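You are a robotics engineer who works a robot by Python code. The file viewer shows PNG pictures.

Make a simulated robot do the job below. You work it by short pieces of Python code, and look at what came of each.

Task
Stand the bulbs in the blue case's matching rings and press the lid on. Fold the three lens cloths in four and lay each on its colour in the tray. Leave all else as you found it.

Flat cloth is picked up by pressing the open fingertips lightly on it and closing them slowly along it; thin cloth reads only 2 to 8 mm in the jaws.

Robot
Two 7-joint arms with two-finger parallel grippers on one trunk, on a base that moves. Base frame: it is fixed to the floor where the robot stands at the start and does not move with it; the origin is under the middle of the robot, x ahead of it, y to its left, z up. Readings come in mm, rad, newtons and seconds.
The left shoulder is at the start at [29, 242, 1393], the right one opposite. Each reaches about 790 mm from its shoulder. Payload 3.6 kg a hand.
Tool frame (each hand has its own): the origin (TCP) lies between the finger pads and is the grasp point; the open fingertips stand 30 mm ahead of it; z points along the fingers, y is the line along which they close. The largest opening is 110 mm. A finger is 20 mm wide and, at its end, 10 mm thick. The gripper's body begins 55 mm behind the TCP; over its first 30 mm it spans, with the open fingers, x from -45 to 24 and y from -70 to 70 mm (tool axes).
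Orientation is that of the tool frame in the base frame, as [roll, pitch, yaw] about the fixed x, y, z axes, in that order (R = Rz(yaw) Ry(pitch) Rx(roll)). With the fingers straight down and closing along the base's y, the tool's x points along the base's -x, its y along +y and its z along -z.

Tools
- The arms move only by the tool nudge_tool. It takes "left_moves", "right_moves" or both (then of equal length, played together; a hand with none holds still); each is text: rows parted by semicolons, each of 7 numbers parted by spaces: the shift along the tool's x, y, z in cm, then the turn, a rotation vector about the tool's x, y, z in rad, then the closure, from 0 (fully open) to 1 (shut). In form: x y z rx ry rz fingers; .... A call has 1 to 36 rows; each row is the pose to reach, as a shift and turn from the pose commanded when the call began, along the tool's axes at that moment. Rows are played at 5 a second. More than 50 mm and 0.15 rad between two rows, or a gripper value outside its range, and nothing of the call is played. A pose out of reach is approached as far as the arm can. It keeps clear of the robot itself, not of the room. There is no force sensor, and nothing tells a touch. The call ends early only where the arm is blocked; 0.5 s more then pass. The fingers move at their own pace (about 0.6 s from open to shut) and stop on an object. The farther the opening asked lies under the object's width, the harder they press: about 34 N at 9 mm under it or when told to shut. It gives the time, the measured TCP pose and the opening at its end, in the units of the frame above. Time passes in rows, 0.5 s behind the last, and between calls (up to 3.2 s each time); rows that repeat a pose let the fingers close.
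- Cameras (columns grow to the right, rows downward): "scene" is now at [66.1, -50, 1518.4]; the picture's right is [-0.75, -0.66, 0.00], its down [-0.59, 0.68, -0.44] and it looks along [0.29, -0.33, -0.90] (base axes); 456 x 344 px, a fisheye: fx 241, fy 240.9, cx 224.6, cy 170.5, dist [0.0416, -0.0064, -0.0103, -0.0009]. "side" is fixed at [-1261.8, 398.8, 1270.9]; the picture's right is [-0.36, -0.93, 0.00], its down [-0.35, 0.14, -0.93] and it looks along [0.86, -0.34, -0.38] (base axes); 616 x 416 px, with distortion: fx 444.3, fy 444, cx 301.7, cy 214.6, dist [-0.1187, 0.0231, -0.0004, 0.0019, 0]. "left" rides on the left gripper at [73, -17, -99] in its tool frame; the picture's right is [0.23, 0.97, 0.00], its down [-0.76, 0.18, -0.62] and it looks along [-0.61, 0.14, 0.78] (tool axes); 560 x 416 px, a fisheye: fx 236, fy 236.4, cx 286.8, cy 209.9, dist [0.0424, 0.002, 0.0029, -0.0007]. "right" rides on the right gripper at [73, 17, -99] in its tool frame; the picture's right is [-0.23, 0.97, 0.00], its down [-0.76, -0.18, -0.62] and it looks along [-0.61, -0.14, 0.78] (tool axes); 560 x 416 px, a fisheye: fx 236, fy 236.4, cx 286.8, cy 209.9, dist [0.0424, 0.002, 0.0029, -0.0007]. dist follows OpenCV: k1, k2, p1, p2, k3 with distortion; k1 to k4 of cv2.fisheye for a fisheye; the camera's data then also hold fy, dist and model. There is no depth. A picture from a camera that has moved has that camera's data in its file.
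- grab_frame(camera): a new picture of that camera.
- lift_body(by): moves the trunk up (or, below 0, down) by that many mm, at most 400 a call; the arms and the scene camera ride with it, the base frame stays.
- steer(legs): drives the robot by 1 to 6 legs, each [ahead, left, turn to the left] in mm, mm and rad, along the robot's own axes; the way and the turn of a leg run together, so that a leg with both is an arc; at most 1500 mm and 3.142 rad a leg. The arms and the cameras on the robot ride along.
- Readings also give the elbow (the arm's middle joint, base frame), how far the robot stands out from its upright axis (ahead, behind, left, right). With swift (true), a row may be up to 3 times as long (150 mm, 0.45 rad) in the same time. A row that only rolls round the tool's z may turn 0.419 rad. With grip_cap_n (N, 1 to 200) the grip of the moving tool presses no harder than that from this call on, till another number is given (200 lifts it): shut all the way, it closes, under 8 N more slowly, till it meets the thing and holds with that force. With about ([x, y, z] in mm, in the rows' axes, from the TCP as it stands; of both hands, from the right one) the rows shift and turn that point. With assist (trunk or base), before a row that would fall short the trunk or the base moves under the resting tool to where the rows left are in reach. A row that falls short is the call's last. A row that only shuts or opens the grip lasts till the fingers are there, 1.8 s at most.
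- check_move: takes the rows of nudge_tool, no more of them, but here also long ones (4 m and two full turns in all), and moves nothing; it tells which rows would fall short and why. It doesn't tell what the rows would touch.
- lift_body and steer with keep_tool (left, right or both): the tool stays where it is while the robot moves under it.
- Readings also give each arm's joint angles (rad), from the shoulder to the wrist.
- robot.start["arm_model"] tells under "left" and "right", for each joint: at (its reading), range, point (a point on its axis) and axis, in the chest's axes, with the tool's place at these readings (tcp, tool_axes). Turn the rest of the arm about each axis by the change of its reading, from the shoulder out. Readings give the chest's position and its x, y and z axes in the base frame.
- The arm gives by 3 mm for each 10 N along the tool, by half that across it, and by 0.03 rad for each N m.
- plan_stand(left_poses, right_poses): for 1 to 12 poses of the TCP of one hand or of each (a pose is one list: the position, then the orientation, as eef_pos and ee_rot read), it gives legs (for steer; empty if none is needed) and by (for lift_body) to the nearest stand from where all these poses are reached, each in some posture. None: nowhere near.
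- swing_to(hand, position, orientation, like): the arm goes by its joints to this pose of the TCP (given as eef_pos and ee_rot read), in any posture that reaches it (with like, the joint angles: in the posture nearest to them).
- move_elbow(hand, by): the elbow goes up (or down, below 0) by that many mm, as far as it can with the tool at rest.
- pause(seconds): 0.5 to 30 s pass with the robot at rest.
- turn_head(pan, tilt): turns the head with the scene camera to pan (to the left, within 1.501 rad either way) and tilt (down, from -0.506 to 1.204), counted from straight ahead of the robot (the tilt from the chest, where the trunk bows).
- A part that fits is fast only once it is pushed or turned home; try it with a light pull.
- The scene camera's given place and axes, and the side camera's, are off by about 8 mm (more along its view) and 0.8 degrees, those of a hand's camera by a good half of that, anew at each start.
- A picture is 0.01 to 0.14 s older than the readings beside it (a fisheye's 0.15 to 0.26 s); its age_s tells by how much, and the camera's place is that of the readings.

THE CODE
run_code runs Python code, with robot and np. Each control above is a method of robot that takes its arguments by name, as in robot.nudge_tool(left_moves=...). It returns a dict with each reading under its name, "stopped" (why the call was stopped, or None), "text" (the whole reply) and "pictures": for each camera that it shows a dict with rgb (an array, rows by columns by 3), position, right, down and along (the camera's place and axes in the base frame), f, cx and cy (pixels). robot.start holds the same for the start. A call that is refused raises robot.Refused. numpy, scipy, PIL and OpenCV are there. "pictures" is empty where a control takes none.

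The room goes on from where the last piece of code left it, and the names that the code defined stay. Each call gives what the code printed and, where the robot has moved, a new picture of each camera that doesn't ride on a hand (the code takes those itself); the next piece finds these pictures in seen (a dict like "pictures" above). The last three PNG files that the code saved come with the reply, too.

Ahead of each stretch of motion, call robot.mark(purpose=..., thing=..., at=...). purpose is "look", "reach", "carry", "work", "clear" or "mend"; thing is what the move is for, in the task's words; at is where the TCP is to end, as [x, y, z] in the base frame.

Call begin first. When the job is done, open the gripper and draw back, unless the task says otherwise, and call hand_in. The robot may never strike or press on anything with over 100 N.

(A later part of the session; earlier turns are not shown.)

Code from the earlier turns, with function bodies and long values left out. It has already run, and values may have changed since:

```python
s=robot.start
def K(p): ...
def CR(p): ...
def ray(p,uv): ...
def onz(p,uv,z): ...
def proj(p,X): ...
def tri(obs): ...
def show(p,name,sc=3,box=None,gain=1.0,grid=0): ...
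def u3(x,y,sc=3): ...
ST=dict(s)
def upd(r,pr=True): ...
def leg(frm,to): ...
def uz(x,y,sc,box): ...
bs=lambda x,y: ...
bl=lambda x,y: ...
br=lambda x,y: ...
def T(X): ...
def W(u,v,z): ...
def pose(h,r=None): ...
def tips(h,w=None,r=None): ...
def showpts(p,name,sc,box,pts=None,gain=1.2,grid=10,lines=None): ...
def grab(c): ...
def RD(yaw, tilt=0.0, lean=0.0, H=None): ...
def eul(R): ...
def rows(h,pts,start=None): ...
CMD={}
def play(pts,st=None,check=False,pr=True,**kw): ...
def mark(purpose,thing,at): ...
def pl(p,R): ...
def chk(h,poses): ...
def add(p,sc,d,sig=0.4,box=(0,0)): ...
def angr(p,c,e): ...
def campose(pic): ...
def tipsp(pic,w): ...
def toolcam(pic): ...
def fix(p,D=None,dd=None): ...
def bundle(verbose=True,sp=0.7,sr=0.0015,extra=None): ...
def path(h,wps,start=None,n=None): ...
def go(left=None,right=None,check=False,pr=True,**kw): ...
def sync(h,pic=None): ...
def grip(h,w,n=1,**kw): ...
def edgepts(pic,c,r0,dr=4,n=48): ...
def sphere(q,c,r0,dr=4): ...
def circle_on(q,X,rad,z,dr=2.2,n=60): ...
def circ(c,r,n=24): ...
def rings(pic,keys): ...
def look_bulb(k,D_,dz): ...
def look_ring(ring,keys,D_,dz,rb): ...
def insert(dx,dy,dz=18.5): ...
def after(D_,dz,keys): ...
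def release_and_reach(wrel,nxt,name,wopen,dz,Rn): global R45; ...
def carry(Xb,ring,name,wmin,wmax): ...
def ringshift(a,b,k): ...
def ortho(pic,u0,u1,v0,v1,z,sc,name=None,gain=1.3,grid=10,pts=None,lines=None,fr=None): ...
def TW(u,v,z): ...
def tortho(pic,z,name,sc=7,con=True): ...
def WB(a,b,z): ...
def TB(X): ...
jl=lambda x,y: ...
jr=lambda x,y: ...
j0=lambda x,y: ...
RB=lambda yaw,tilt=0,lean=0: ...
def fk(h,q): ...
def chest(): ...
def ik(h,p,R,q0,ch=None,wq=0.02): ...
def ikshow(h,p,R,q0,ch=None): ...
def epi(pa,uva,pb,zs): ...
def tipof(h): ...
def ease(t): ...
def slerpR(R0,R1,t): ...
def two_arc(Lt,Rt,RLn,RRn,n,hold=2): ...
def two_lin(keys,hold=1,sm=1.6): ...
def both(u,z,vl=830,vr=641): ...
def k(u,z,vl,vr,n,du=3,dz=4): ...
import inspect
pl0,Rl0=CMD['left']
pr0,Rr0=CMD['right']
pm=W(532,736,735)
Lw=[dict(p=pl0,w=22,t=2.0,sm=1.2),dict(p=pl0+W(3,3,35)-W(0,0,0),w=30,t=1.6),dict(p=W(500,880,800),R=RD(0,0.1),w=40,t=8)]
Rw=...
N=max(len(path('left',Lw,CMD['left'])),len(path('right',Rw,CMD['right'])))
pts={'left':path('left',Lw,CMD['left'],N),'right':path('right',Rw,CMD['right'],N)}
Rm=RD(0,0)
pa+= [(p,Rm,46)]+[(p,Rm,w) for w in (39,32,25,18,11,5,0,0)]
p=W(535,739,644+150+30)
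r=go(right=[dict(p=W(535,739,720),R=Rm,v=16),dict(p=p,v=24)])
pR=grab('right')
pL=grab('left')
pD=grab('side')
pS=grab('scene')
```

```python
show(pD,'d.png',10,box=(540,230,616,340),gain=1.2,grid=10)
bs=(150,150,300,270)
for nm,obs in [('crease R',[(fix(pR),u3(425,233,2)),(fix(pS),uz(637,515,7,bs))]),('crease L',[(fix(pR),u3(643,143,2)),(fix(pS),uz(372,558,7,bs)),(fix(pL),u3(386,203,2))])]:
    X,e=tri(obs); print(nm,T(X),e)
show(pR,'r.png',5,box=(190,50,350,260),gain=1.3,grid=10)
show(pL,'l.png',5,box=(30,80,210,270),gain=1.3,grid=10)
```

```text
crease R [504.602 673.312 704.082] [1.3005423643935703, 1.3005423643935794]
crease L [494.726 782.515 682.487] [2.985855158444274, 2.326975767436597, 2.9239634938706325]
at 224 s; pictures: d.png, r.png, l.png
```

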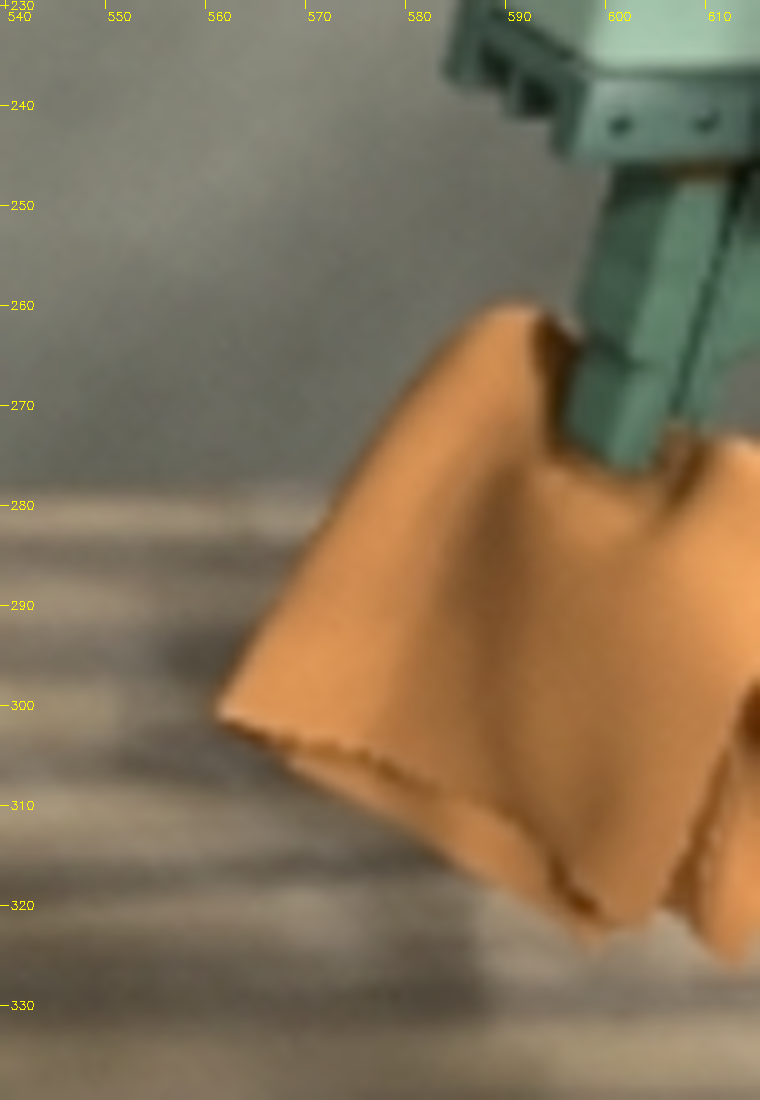

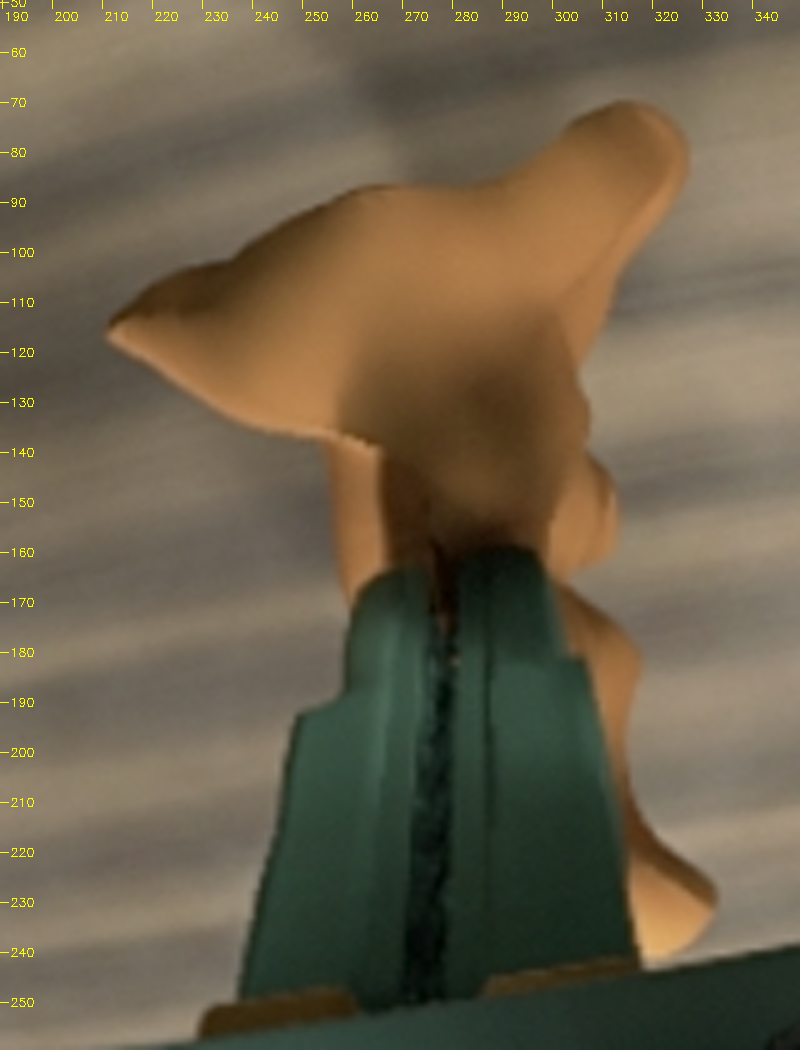

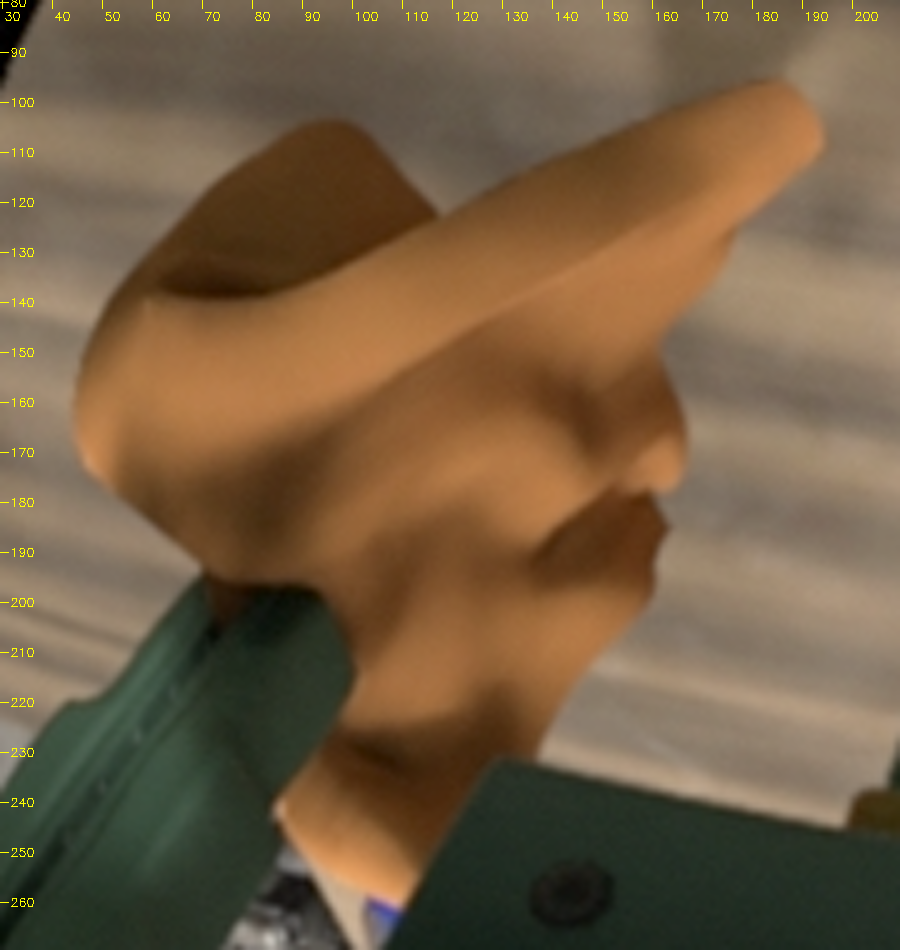

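```python
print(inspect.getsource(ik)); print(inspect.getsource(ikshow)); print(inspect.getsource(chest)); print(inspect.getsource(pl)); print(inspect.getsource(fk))
print({k:v for k,v in ST.items() if k!='text'})
for h in ('left','right'):
    print(h,[ (j['range']) for j in s['arm_model'][h]['joints']] if 'joints' in s['arm_model'][h] else s['arm_model'][h])
```

```text
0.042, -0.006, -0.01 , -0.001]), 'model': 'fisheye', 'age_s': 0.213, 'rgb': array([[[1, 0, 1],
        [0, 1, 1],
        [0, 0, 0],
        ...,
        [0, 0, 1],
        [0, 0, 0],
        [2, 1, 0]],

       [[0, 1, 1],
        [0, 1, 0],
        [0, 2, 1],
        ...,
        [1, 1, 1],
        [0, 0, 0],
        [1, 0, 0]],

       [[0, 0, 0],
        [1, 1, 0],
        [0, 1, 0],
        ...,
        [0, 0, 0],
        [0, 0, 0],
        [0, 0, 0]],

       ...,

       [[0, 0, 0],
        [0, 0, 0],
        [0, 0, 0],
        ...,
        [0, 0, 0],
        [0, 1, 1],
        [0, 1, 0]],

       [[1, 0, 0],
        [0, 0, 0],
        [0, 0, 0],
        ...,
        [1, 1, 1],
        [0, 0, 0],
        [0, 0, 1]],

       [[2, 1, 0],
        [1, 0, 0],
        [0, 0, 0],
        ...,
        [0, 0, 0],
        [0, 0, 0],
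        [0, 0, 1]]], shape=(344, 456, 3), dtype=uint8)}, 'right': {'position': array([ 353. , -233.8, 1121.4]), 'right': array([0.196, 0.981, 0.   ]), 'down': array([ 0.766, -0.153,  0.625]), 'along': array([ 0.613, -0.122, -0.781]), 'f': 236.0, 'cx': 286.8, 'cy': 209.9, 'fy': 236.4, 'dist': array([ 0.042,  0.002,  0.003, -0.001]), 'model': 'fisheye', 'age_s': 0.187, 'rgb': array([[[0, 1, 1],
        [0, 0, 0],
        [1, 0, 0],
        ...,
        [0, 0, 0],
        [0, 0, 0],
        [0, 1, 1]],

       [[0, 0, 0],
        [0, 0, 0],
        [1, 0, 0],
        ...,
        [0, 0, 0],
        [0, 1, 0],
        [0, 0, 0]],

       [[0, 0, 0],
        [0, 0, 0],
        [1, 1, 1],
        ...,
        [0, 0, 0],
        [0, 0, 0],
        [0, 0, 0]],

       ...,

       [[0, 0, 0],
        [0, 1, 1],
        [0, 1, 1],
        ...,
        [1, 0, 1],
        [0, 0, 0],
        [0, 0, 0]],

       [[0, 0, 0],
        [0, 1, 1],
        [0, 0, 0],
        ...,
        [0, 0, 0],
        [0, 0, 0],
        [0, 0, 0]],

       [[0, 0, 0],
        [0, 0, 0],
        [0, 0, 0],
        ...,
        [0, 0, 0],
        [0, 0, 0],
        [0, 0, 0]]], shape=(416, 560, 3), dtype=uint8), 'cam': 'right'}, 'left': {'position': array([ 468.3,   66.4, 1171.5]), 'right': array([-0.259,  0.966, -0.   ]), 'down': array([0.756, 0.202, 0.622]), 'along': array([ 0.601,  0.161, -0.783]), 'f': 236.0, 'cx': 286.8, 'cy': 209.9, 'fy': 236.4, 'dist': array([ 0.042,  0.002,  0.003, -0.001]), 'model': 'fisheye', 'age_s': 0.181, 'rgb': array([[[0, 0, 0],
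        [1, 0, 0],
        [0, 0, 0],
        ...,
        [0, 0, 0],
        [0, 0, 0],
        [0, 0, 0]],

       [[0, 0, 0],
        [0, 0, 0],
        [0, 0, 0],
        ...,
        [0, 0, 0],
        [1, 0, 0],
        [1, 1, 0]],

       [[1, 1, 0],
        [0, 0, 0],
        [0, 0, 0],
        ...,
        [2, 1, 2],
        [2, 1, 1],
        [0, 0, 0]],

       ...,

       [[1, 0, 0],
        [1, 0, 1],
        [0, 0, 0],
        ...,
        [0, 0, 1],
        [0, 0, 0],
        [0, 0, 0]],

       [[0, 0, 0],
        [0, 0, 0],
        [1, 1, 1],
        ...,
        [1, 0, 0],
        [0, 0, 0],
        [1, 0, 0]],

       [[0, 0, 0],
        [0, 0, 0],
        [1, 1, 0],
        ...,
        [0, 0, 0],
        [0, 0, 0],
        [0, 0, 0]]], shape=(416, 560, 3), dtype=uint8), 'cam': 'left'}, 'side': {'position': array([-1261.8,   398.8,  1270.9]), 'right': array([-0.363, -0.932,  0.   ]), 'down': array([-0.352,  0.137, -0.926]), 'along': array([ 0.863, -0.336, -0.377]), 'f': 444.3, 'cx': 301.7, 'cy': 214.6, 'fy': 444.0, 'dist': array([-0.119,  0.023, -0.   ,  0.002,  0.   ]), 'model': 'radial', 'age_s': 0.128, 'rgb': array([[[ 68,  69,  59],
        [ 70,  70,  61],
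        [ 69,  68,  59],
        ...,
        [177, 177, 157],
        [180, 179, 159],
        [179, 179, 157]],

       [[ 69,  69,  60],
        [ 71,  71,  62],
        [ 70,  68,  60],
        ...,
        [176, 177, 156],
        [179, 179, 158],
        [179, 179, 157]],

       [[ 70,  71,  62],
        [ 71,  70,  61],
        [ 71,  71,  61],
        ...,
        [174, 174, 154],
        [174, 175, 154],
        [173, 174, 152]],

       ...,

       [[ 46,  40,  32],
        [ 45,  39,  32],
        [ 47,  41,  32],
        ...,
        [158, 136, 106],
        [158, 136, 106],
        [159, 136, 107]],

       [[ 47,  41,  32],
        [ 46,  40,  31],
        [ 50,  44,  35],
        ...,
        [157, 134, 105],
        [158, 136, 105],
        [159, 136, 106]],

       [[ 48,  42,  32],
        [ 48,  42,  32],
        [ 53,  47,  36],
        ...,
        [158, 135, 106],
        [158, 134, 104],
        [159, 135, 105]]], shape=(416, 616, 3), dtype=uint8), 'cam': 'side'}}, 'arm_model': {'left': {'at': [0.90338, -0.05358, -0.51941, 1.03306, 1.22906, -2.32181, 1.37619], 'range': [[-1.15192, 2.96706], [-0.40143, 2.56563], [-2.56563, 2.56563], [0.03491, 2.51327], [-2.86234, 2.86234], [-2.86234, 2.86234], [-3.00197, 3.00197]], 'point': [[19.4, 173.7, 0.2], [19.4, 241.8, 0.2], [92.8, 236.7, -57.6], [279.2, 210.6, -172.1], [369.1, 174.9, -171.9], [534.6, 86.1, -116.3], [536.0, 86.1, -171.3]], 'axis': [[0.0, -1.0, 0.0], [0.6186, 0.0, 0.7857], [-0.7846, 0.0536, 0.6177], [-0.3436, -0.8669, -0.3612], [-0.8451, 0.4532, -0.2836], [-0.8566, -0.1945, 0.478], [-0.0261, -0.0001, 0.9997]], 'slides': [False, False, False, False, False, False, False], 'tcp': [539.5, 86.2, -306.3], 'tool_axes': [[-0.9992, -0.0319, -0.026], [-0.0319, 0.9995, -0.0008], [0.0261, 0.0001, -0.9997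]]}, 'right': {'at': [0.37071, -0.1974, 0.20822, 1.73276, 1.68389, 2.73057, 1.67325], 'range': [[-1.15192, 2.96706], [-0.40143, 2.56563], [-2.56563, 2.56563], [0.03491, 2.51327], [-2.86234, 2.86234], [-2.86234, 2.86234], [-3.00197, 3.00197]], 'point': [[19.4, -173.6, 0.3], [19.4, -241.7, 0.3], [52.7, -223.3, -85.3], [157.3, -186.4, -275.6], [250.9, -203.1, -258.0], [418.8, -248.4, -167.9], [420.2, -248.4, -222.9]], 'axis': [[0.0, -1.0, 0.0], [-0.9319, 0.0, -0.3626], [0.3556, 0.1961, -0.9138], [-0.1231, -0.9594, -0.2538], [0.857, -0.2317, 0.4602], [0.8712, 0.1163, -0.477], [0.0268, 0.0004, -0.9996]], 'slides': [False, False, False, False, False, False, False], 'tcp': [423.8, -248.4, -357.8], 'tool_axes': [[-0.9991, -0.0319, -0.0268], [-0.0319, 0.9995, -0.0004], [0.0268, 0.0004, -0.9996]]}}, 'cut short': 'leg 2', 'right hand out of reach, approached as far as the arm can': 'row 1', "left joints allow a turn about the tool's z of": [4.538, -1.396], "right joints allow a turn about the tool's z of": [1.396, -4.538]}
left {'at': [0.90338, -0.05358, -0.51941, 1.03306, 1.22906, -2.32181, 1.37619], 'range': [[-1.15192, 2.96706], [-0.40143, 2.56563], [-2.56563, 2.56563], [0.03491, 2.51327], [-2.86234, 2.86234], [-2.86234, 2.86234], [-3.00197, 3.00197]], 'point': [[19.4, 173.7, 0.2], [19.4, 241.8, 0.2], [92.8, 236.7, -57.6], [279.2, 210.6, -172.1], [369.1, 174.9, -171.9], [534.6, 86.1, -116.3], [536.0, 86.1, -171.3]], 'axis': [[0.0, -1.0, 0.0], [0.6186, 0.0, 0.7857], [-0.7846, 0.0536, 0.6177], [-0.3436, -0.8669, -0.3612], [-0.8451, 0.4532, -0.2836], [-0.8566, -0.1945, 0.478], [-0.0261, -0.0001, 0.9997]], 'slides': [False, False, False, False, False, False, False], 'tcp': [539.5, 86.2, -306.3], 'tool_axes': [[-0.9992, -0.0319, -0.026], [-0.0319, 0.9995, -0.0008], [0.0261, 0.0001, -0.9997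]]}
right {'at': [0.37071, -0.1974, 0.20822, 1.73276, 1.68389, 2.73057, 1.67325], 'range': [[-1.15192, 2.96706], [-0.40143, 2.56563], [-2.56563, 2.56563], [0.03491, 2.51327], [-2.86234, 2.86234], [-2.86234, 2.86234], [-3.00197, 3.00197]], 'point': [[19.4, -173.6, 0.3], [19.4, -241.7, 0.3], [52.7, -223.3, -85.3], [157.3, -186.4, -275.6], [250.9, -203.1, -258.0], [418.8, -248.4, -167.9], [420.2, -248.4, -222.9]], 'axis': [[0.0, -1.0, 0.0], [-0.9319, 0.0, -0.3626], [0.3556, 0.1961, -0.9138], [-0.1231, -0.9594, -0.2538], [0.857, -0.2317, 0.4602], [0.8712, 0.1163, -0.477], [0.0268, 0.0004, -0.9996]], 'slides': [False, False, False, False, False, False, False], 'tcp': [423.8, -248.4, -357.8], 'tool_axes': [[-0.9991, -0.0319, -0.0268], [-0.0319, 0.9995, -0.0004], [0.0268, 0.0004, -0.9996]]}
at 224 s; pictures: none, as the robot has not moved
```

```python
def tp(tip,R): return tip-30*R[:,2]
c0,A0=chest(); print(T(c0))
qR=np.array(ST['right_joint angles']); qL=np.array(ST['left_joint angles'])
# which lean makes the fingers point to +u at yaw 1.57?
for ln in (0.5,-0.5): print(ln,T(RD(1.57,0,ln)[:,2])-T(np.zeros(3)),T(RD(0,0,ln)[:,2])-T(np.zeros(3)))
for vb in (420,330,260):
    ch=(c0+W(0,vb-720,0)-W(0,0,0),A0); print('base v',vb)
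    q=qR
    for tip,R in [((620,23,790),RD(1.57,0,0.5)),((520,23,720),RD(1.57,0,0.5)),((357,23,660),RD(1.57,0,0.5)),((620,23,790),RD(1.57,0,-0.5)),((357,23,660),RD(1.57,0,-0.5)),((728,-22,660),RD(0,0.3,0.4)),((728,-22,660),RD(0,0.3,-0.4)),((683,22,660),RD(1.57,0,0.6)),((683,22,660),RD(1.57,0,-0.6))]:
        q=ikshow('right',tp(W(*tip),R),R,qR,ch)
```

```text
[  63.71   720.526 1152.6  ]
0.5 [ 0.479 -0.    -0.878] [ 0.    -0.479 -0.878]
-0.5 [-0.479  0.    -0.878] [-0.     0.479 -0.878]
base v 420
right [605.617  23.011 816.327] [ 1.12  0.99 -1.17  1.45  1.31 -1.11 -0.75] 0.0 0.0 elbow [ 246.  -67. 1043.]
right [505.617  23.011 746.327] [ 1.12  1.18 -1.55  1.72  0.97 -0.81 -0.43] 0.0 0.0 elbow [ 200.  -99. 1064.]
right [342.617  23.011 686.327] [ 0.93  1.37 -1.83  2.    0.18 -0.72  0.25] 0.0 0.0 elbow [ 139. -121. 1078.]
right [634.383  22.989 816.327] [ 1.46  0.31 -1.    0.19  1.66 -2.07 -1.03] 41.8 0.198 elbow [ 379.  107. 1075.]
right [371.383  22.989 686.327] [ 0.67  0.86 -0.87  1.34  1.88 -2.11 -0.52] 0.0 0.0 elbow [203. -43. 963.]
right [719.834 -10.317 686.398] [ 1.2   0.26 -0.93  0.19  0.71 -0.85  0.45] 46.6 0.132 elbow [ 354.  121. 1003.]
right [719.834 -33.683 686.398] [ 1.17  0.43 -0.54  0.19  1.51 -1.01 -0.35] 72.7 0.255 elbow [ 338.   61. 1011.]
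right [666.061  22.013 684.76 ] [ 1.09  0.56 -1.29  0.64  1.37 -0.55 -1.31] 0.0 0.0 elbow [308.  35. 985.]
right [699.939  21.987 684.76 ] [ 1.28  0.27 -0.87  0.19  1.3  -1.6  -1.22] 107.9 0.489 elbow [ 365.  117. 1027.]
base v 330
right [605.617  23.011 816.327] [ 1.2   0.87 -1.3   1.56  1.2  -1.21 -0.44] 0.0 0.0 elbow [ 276. -132. 1039.]
right [505.617  23.011 746.327] [ 1.17  1.03 -1.62  1.83  0.87 -1.03 -0.1 ] 0.0 0.0 elbow [ 237. -163. 1046.]
right [342.617  23.011 686.327] [ 1.08  1.15 -2.03  2.11  0.27 -1.08  0.49] 0.0 0.0 elbow [ 193. -185. 1045.]
right [634.383  22.989 816.327] [ 1.46  0.18 -1.    0.19  1.73 -2.13 -0.85] 34.1 0.161 elbow [ 385.   58. 1074.]
right [371.383  22.989 686.327] [ 0.69  0.74 -0.93  1.46  1.9  -2.18 -0.26] 0.0 0.0 elbow [ 218. -104.  942.]
right [719.834 -10.317 686.398] [ 1.21  0.13 -1.01  0.19  0.71 -0.94  0.63] 37.7 0.118 elbow [ 359.   73. 1002.]
right [719.834 -33.683 686.398] [ 1.18  0.33 -0.68  0.19  1.58 -0.99 -0.25] 53.3 0.187 elbow [ 349.    5. 1007.]
right [666.061  22.013 684.76 ] [ 1.24  0.52 -1.73  0.85  1.11 -0.53 -0.64] 0.0 0.0 elbow [ 329.  -41. 1006.]
right [699.939  21.987 684.76 ] [ 1.29  0.16 -0.9   0.19  1.36 -1.64 -1.09] 100.5 0.46 elbow [ 370.   62. 1026.]
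base v 260
right [605.617  23.011 816.327] [ 1.26  0.74 -1.38  1.59  1.16 -1.31 -0.24] 0.0 0.0 elbow [ 305. -170. 1035.]
right [505.617  23.011 746.327] [ 1.22  0.87 -1.68  1.85  0.87 -1.2   0.11] 0.0 0.0 elbow [ 274. -200. 1032.]
right [342.617  23.011 686.327] [ 1.23  0.88 -2.22  2.14  0.4  -1.34  0.76] 0.0 0.0 elbow [ 261. -208. 1027.]
right [634.383  22.989 816.327] [ 1.46  0.07 -0.99  0.19  1.75 -2.14 -0.74] 32.4 0.153 elbow [ 387.   21. 1073.]
right [371.383  22.989 686.327] [ 0.72  0.61 -0.99  1.49  1.9  -2.21 -0.09] 0.0 0.0 elbow [ 235. -141.  927.]
right [719.834 -10.317 686.398] [ 1.22  0.03 -1.1   0.19  0.74 -1.    0.77] 37.3 0.123 elbow [ 359.   36. 1003.]
right [719.834 -33.683 686.398] [ 1.18  0.22 -0.5   0.19  1.35 -0.99 -0.17] 43.2 0.148 elbow [ 355.  -36. 1004.]
right [666.061  22.013 684.76 ] [ 1.28  0.41 -1.82  0.89  1.   -0.62 -0.36] 0.0 0.0 elbow [ 345.  -79. 1008.]
right [699.939  21.987 684.76 ] [ 1.3   0.08 -1.06  0.19  1.53 -1.63 -0.99] 98.8 0.454 elbow [ 371.   20. 1026.]
at 224 s; pictures: none, as the robot has not moved
```

```python
R1=RD(1.57,0,0.45); p1=tp(W(640,323,830),R1)
mark('carry','orange lens cloth to its field in the tray',tp(W(357,23,660),R1))
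wp=[dict(p=tp(W(560,620,835),RD(0.45,0,0.1)),R=RD(0.45,0,0.1),v=40,sm=2.5),dict(p=p1,R=R1,v=42,om=0.13)]
r=go(right=wp,check=True)
if 'every row' in r['text']:
    r=go(right=wp)
    pRg=grab('right');pD=grab('side');pS=grab('scene')
    show(pRg,'r.png',2,gain=1.1,grid=20);show(pD,'d.png',5,box=(330,220,530,416),gain=1.2,grid=10)
```

```text
16 rows: every row is in reach
t 227.8 right at [628.743 324.146 856.6  ] err [ 1.792  1.136 -0.413] roterr [-0.081 -0.219 -0.059] w 1.9 stop None
at 228 s; pictures: scene, side, r.png, d.png
```

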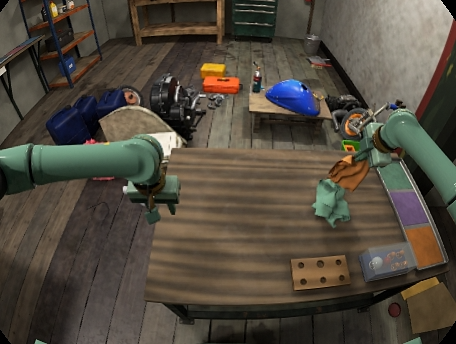

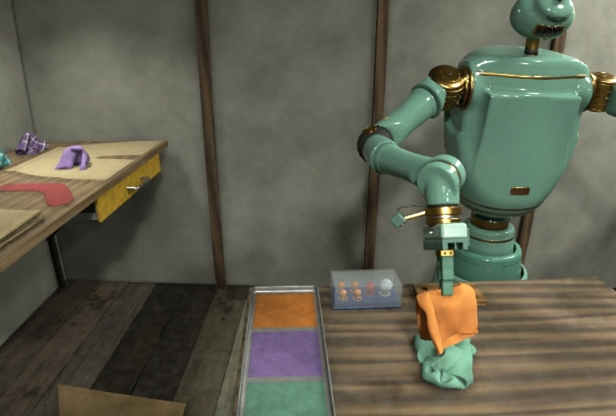

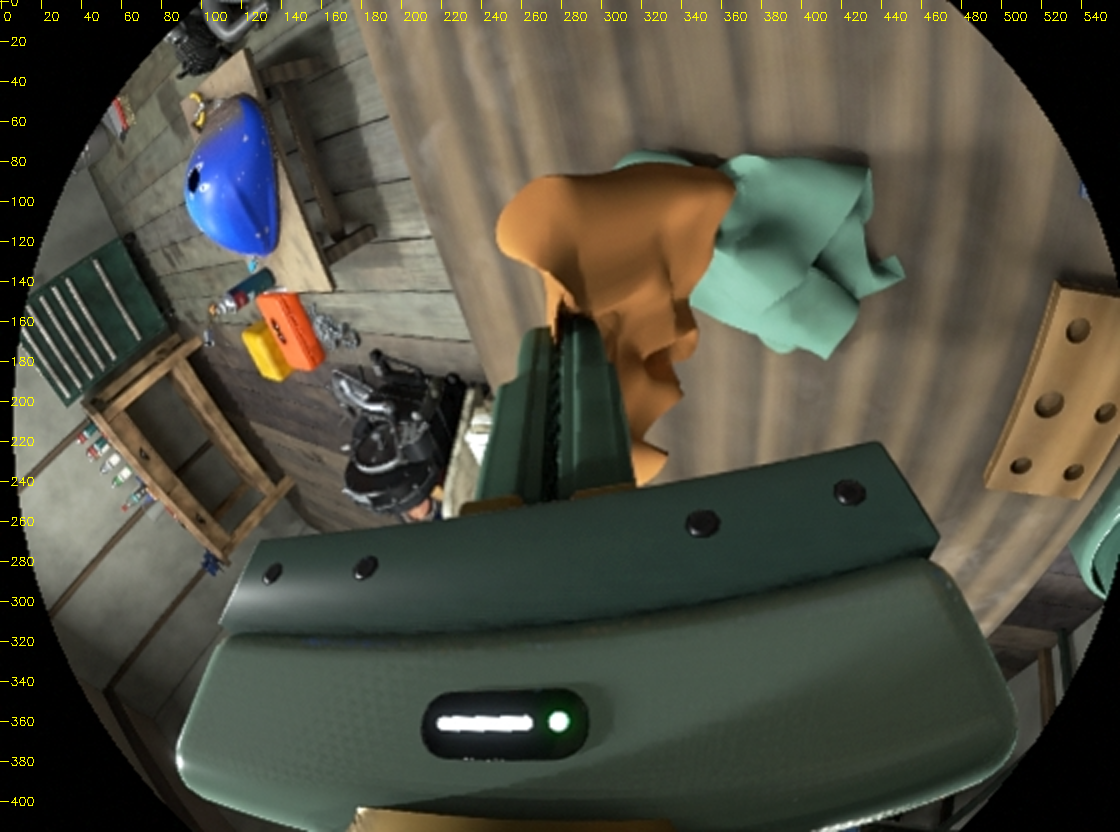

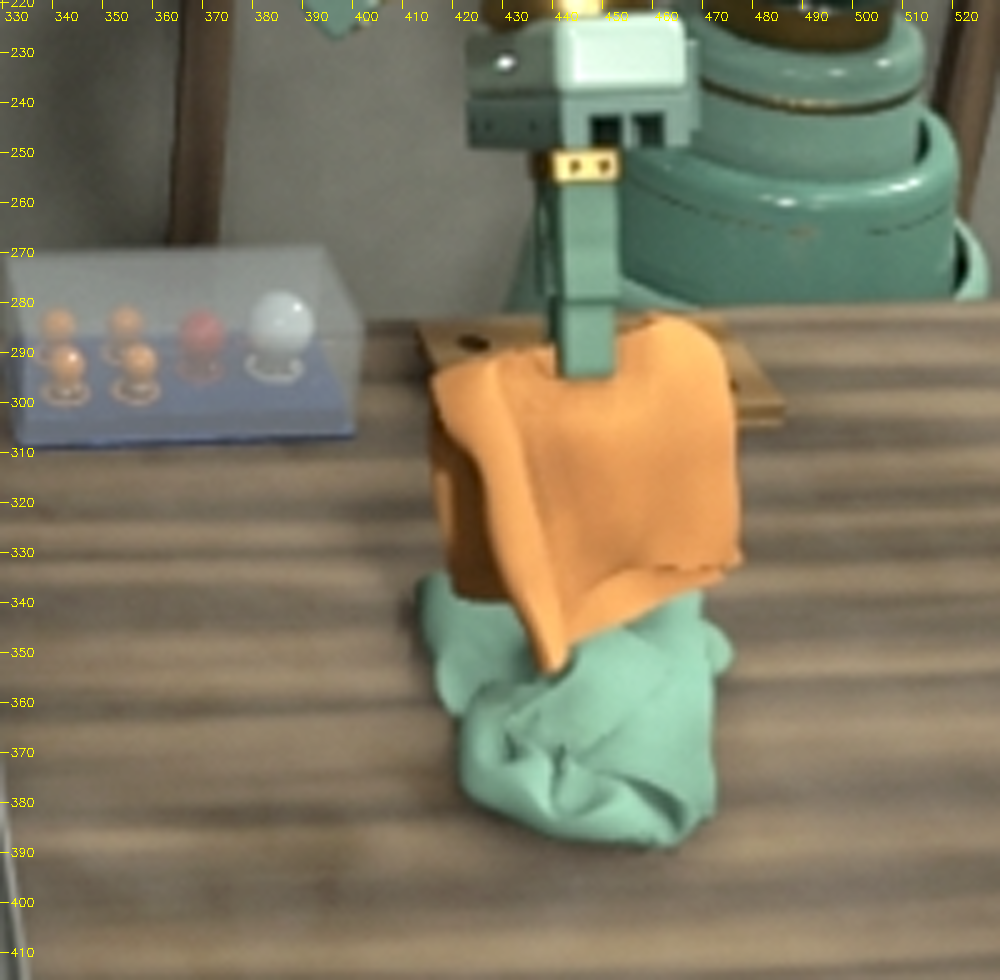

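```python
pSg0=pS
r=upd(robot.steer(legs=[[0,-300,0]]))
pR=grab('right');pL=grab('left');pS=grab('scene');pD=grab('side')
sync('right',pR);sync('left',pL)
print(T(tipof('right')),T(tipof('left')),T(np.r_[ST['robot x, y, heading'][:2],0]))
show(pR,'r.png',2,gain=1.1,grid=20);show(pS,'s.png',3,gain=1.1,grid=20)
_=ortho(pR,300,830,-90,140,647,2,'o.png',gain=1.0,grid=20)
```

```text
t 230.7 stop None L [-661.4, -400.3, 800.5] [-3.14, 0.097, -0.319] 39.9 R [-607.5, 167.5, 856.0] [-2.69, 0.003, 1.25] 1.9 base [-135.1, -407.2, 2.816]
[641.938  36.861 827.891] [500.858 590.627 770.468] [ -2.678 429.018   0.   ]
at 231 s; pictures: scene, side, r.png, s.png, o.png
```

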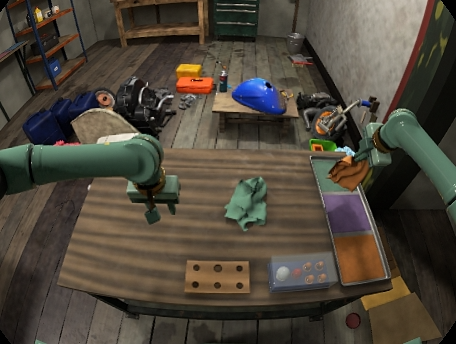

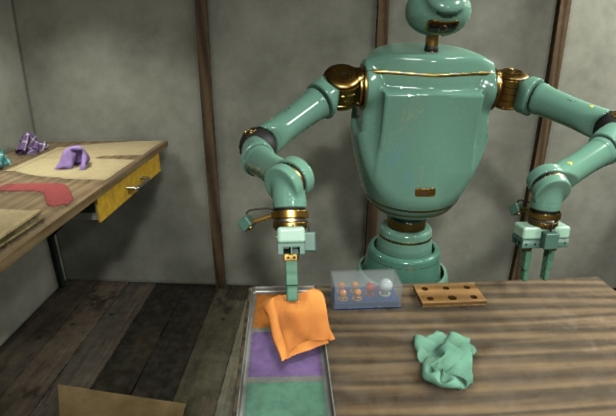

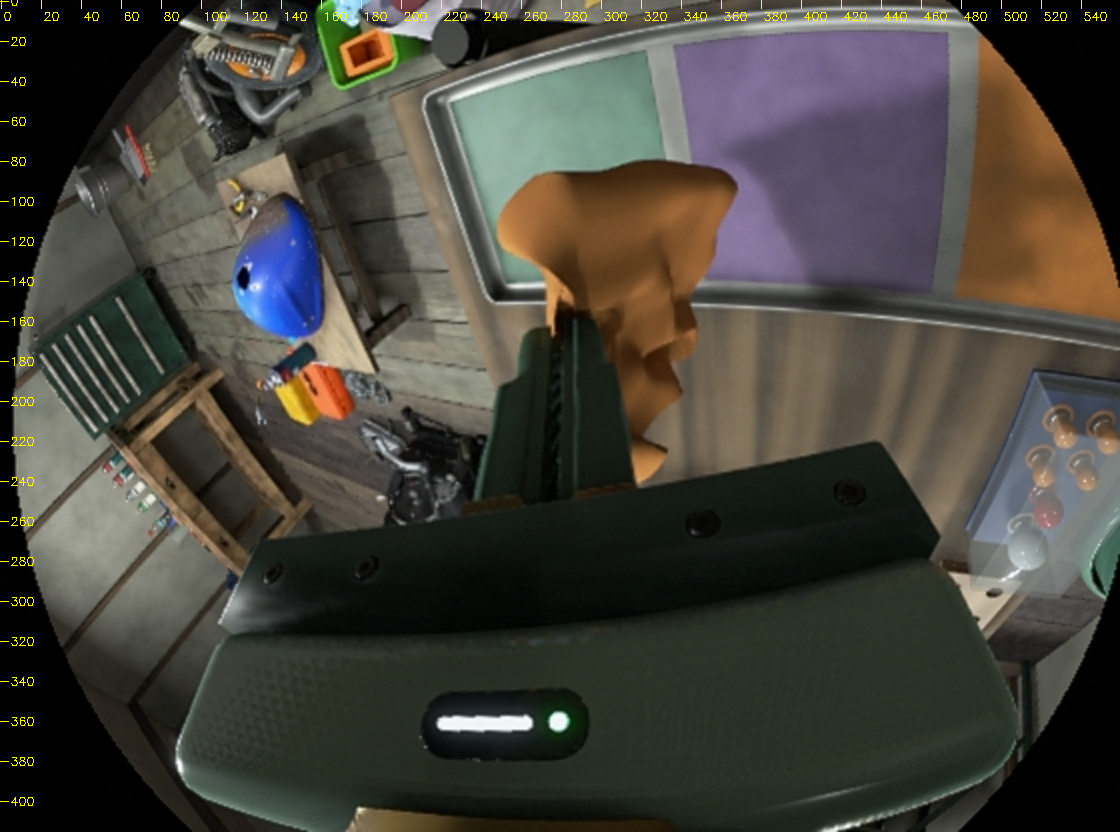

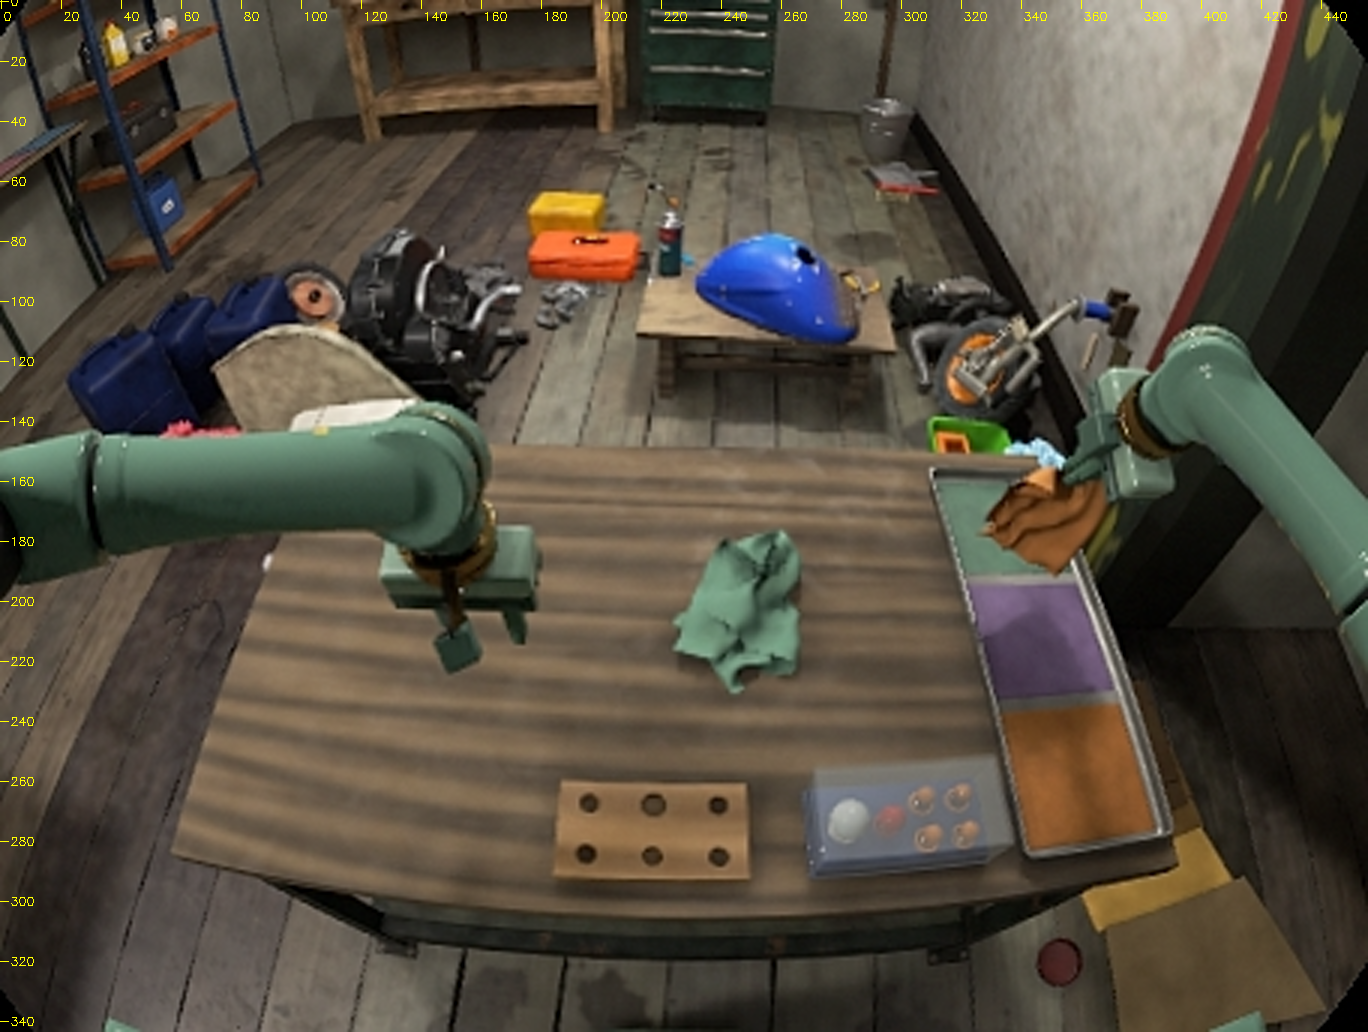

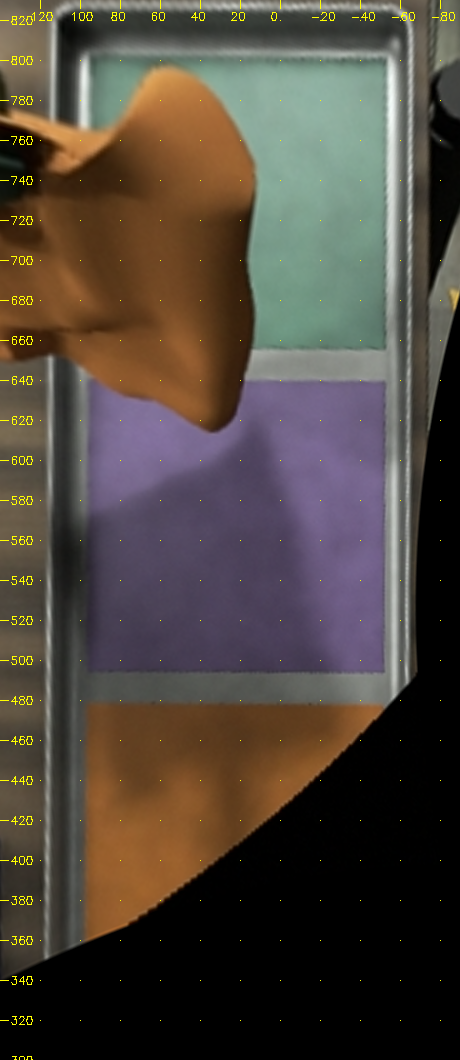

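```python
Ra=RD(1.57,0,0.5);Rb=RD(1.57,0,0.55)
wp=[dict(p=tp(W(636,20,770),Ra),R=Ra,v=30),dict(p=tp(W(560,18,732),Rb),R=Rb,v=24),dict(p=tp(W(465,20,698),Rb),R=Rb,v=26)]
r=go(right=wp,check=True)
if 'every row' in r['text']:
    r=go(right=wp)
    pR=grab('right');pD=grab('side');pS=grab('scene')
    show(pR,'r.png',2,gain=1.1,grid=20);show(pD,'d.png',6,box=(220,240,380,416),gain=1.2,grid=10);show(pS,'s.png',7,box=(290,150,420,300),gain=1.1,grid=10)
```

```text
12 rows: every row is in reach
t 233.5 right at [449.102  21.623 724.5  ] err [-0.217  1.61   0.924] roterr [-0.253 -0.164  0.061] w 1.9 stop None
at 234 s; pictures: scene, side, r.png, d.png, s.png
```

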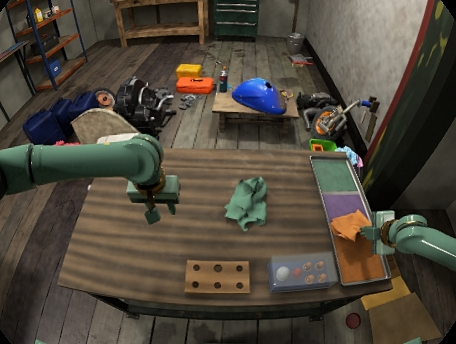

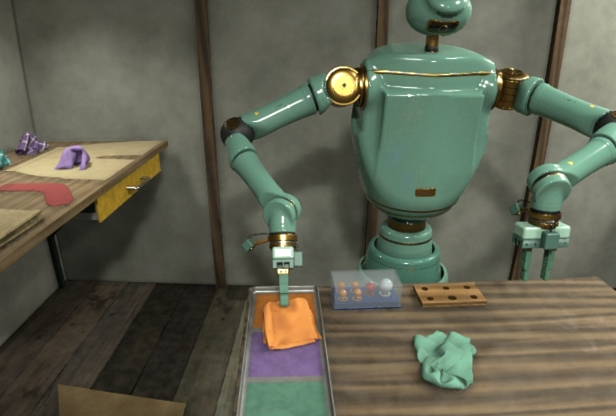

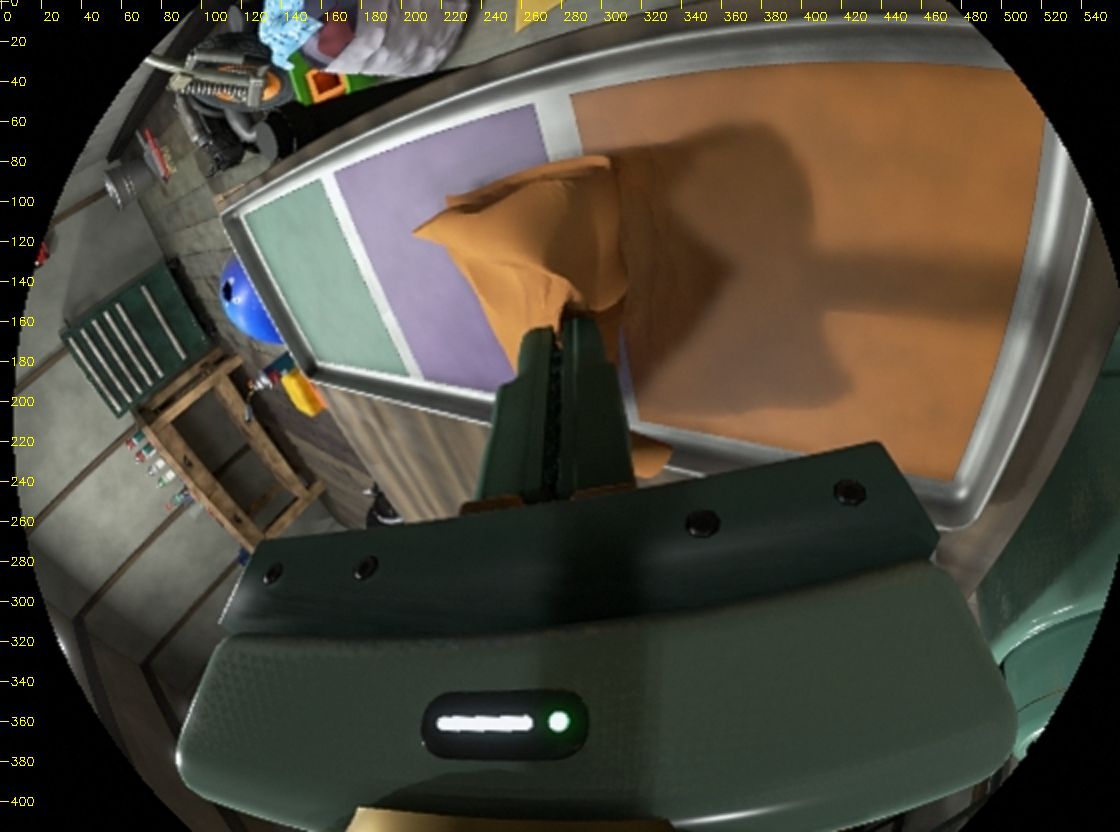

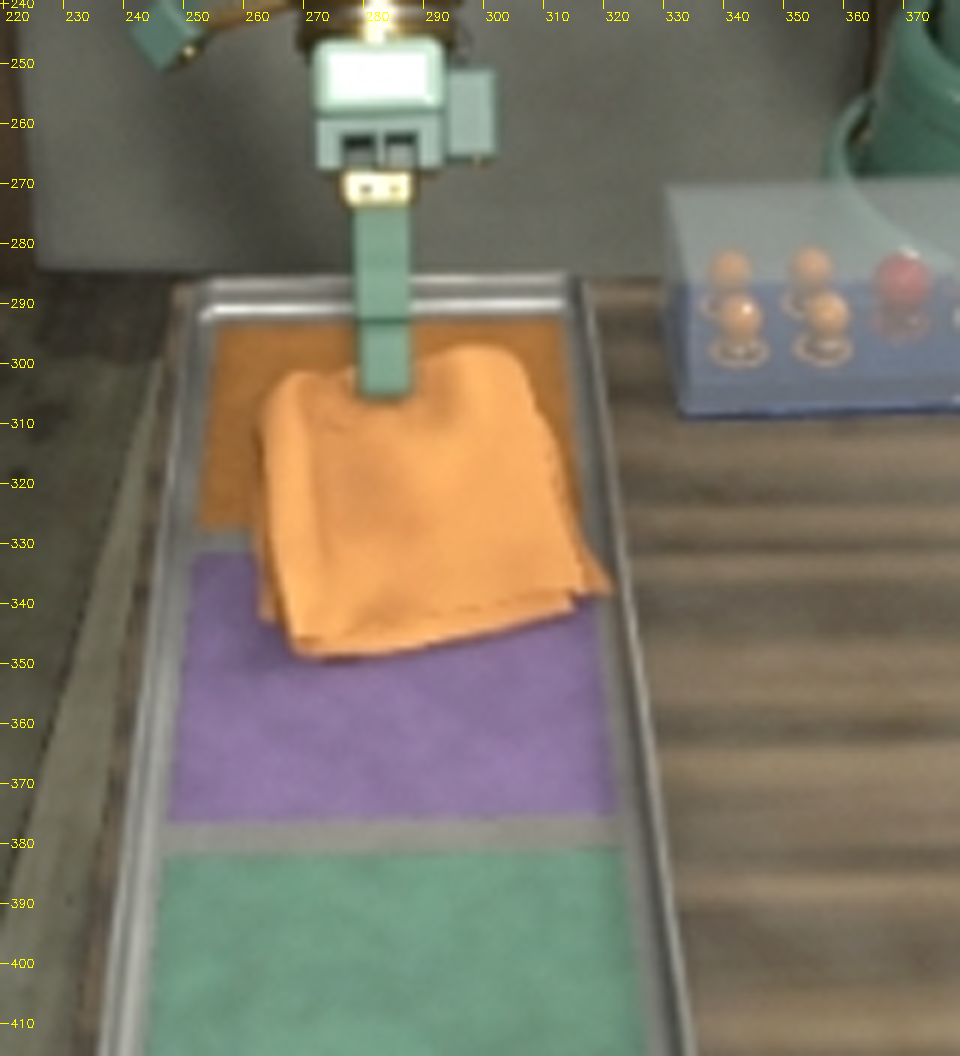

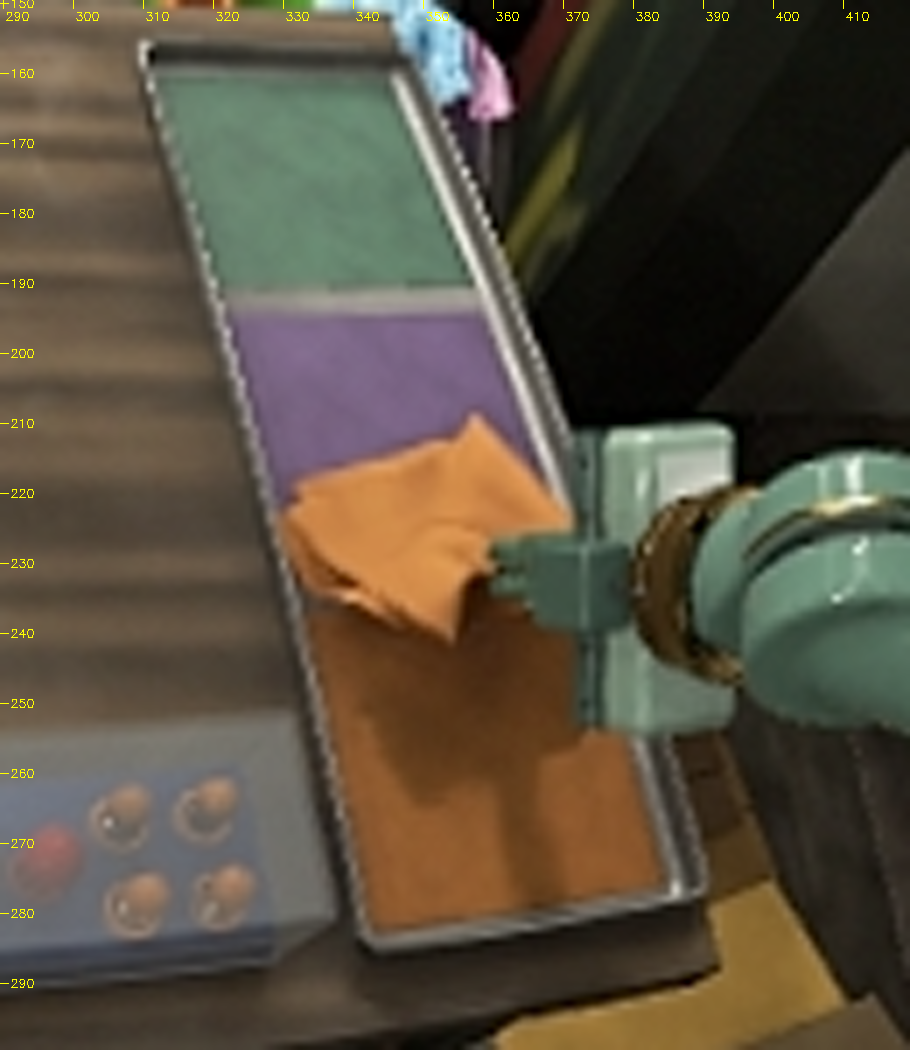

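```python
bd=(220,240,380,416);bs=(290,150,420,300)
for nm,obs in [('top crease corner',[(fix(pR),u3(414,232,2)),(fix(pS),uz(476,414,7,bs)),(fix(pD),uz(297,640,6,bd))]),
 ('bottom crease corner',[(fix(pR),u3(448,197,2)),(fix(pD),uz(260,615,6,bd))]),
 ('left far',[(fix(pS),uz(280,514,7,bs)),(fix(pD),uz(611,590,6,bd))]),
 ('fold left',[(fix(pS),uz(455,643,7,bs)),(fix(pR),u3(670,455,2))]),
 ('fold right',[(fix(pR),u3(607,157,2)),(fix(pD),uz(262,420,6,bd))])]:
    X,e=tri(obs); print(nm,T(X),np.round(e,1))
_=ortho(pD,300,660,-90,140,655,3,'o.png',gain=1.0,grid=20)
```

```text
top crease corner [563.652 -13.016 662.139] [1.5 2.8 1.8]
bottom crease corner [541.191 -24.648 654.366] [1.7 1.7]
left far [524.344 100.453 649.572] [3.6 3.6]
fold left [431.672  57.528 700.185] [0.9 0.9]
fold right [448.653 -29.531 676.186] [2. 2.]
at 234 s; pictures: o.png
```

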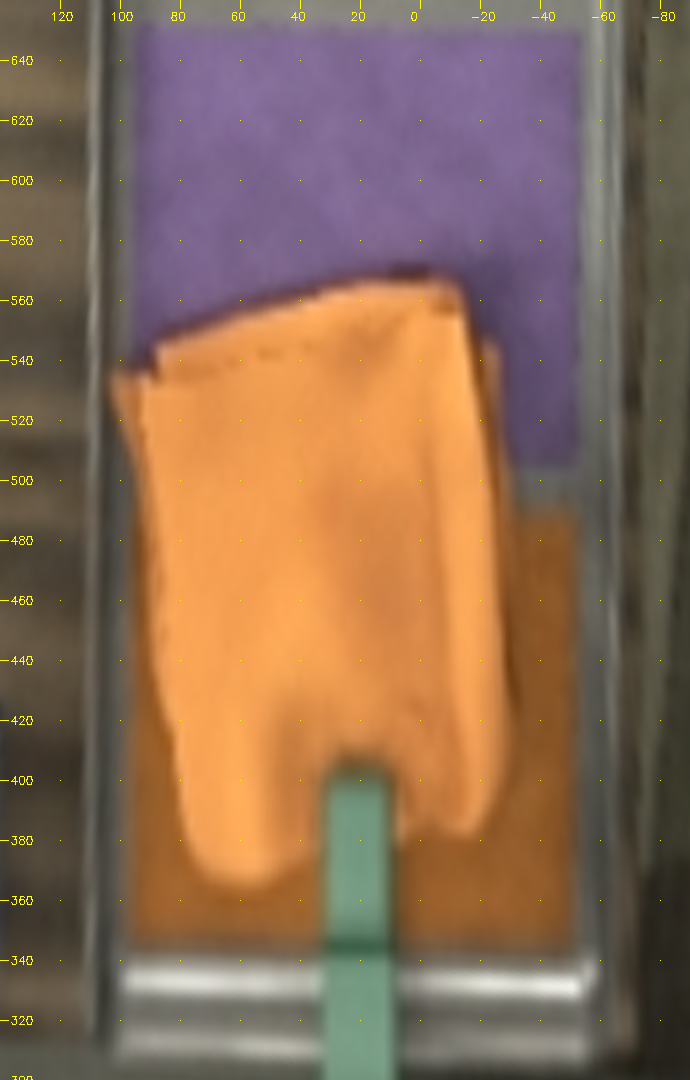

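```python
Rc=RD(1.44,0,0.55);Rd=RD(1.38,0,0.55)
wp=[dict(p=tp(W(415,15,677),Rc),R=Rc,v=24),dict(p=tp(W(362,16,662),Rd),R=Rd,v=20)]
r=go(right=wp,check=True)
if 'every row' in r['text']:
    r=go(right=wp)
    pR=grab('right');pD=grab('side');pS=grab('scene')
    show(pR,'r.png',2,gain=1.1,grid=20);show(pD,'d.png',8,box=(230,250,350,370),gain=1.2,grid=10);show(pS,'s.png',9,box=(315,200,420,300),gain=1.1,grid=10)
```

```text
7 rows: every row is in reach
t 235.3 right at [347.565  20.594 688.9  ] err [0.961 1.62  1.324] roterr [ 0.034 -0.01  -0.235] w 1.9 stop None
at 235 s; pictures: scene, side, r.png, d.png, s.png
```

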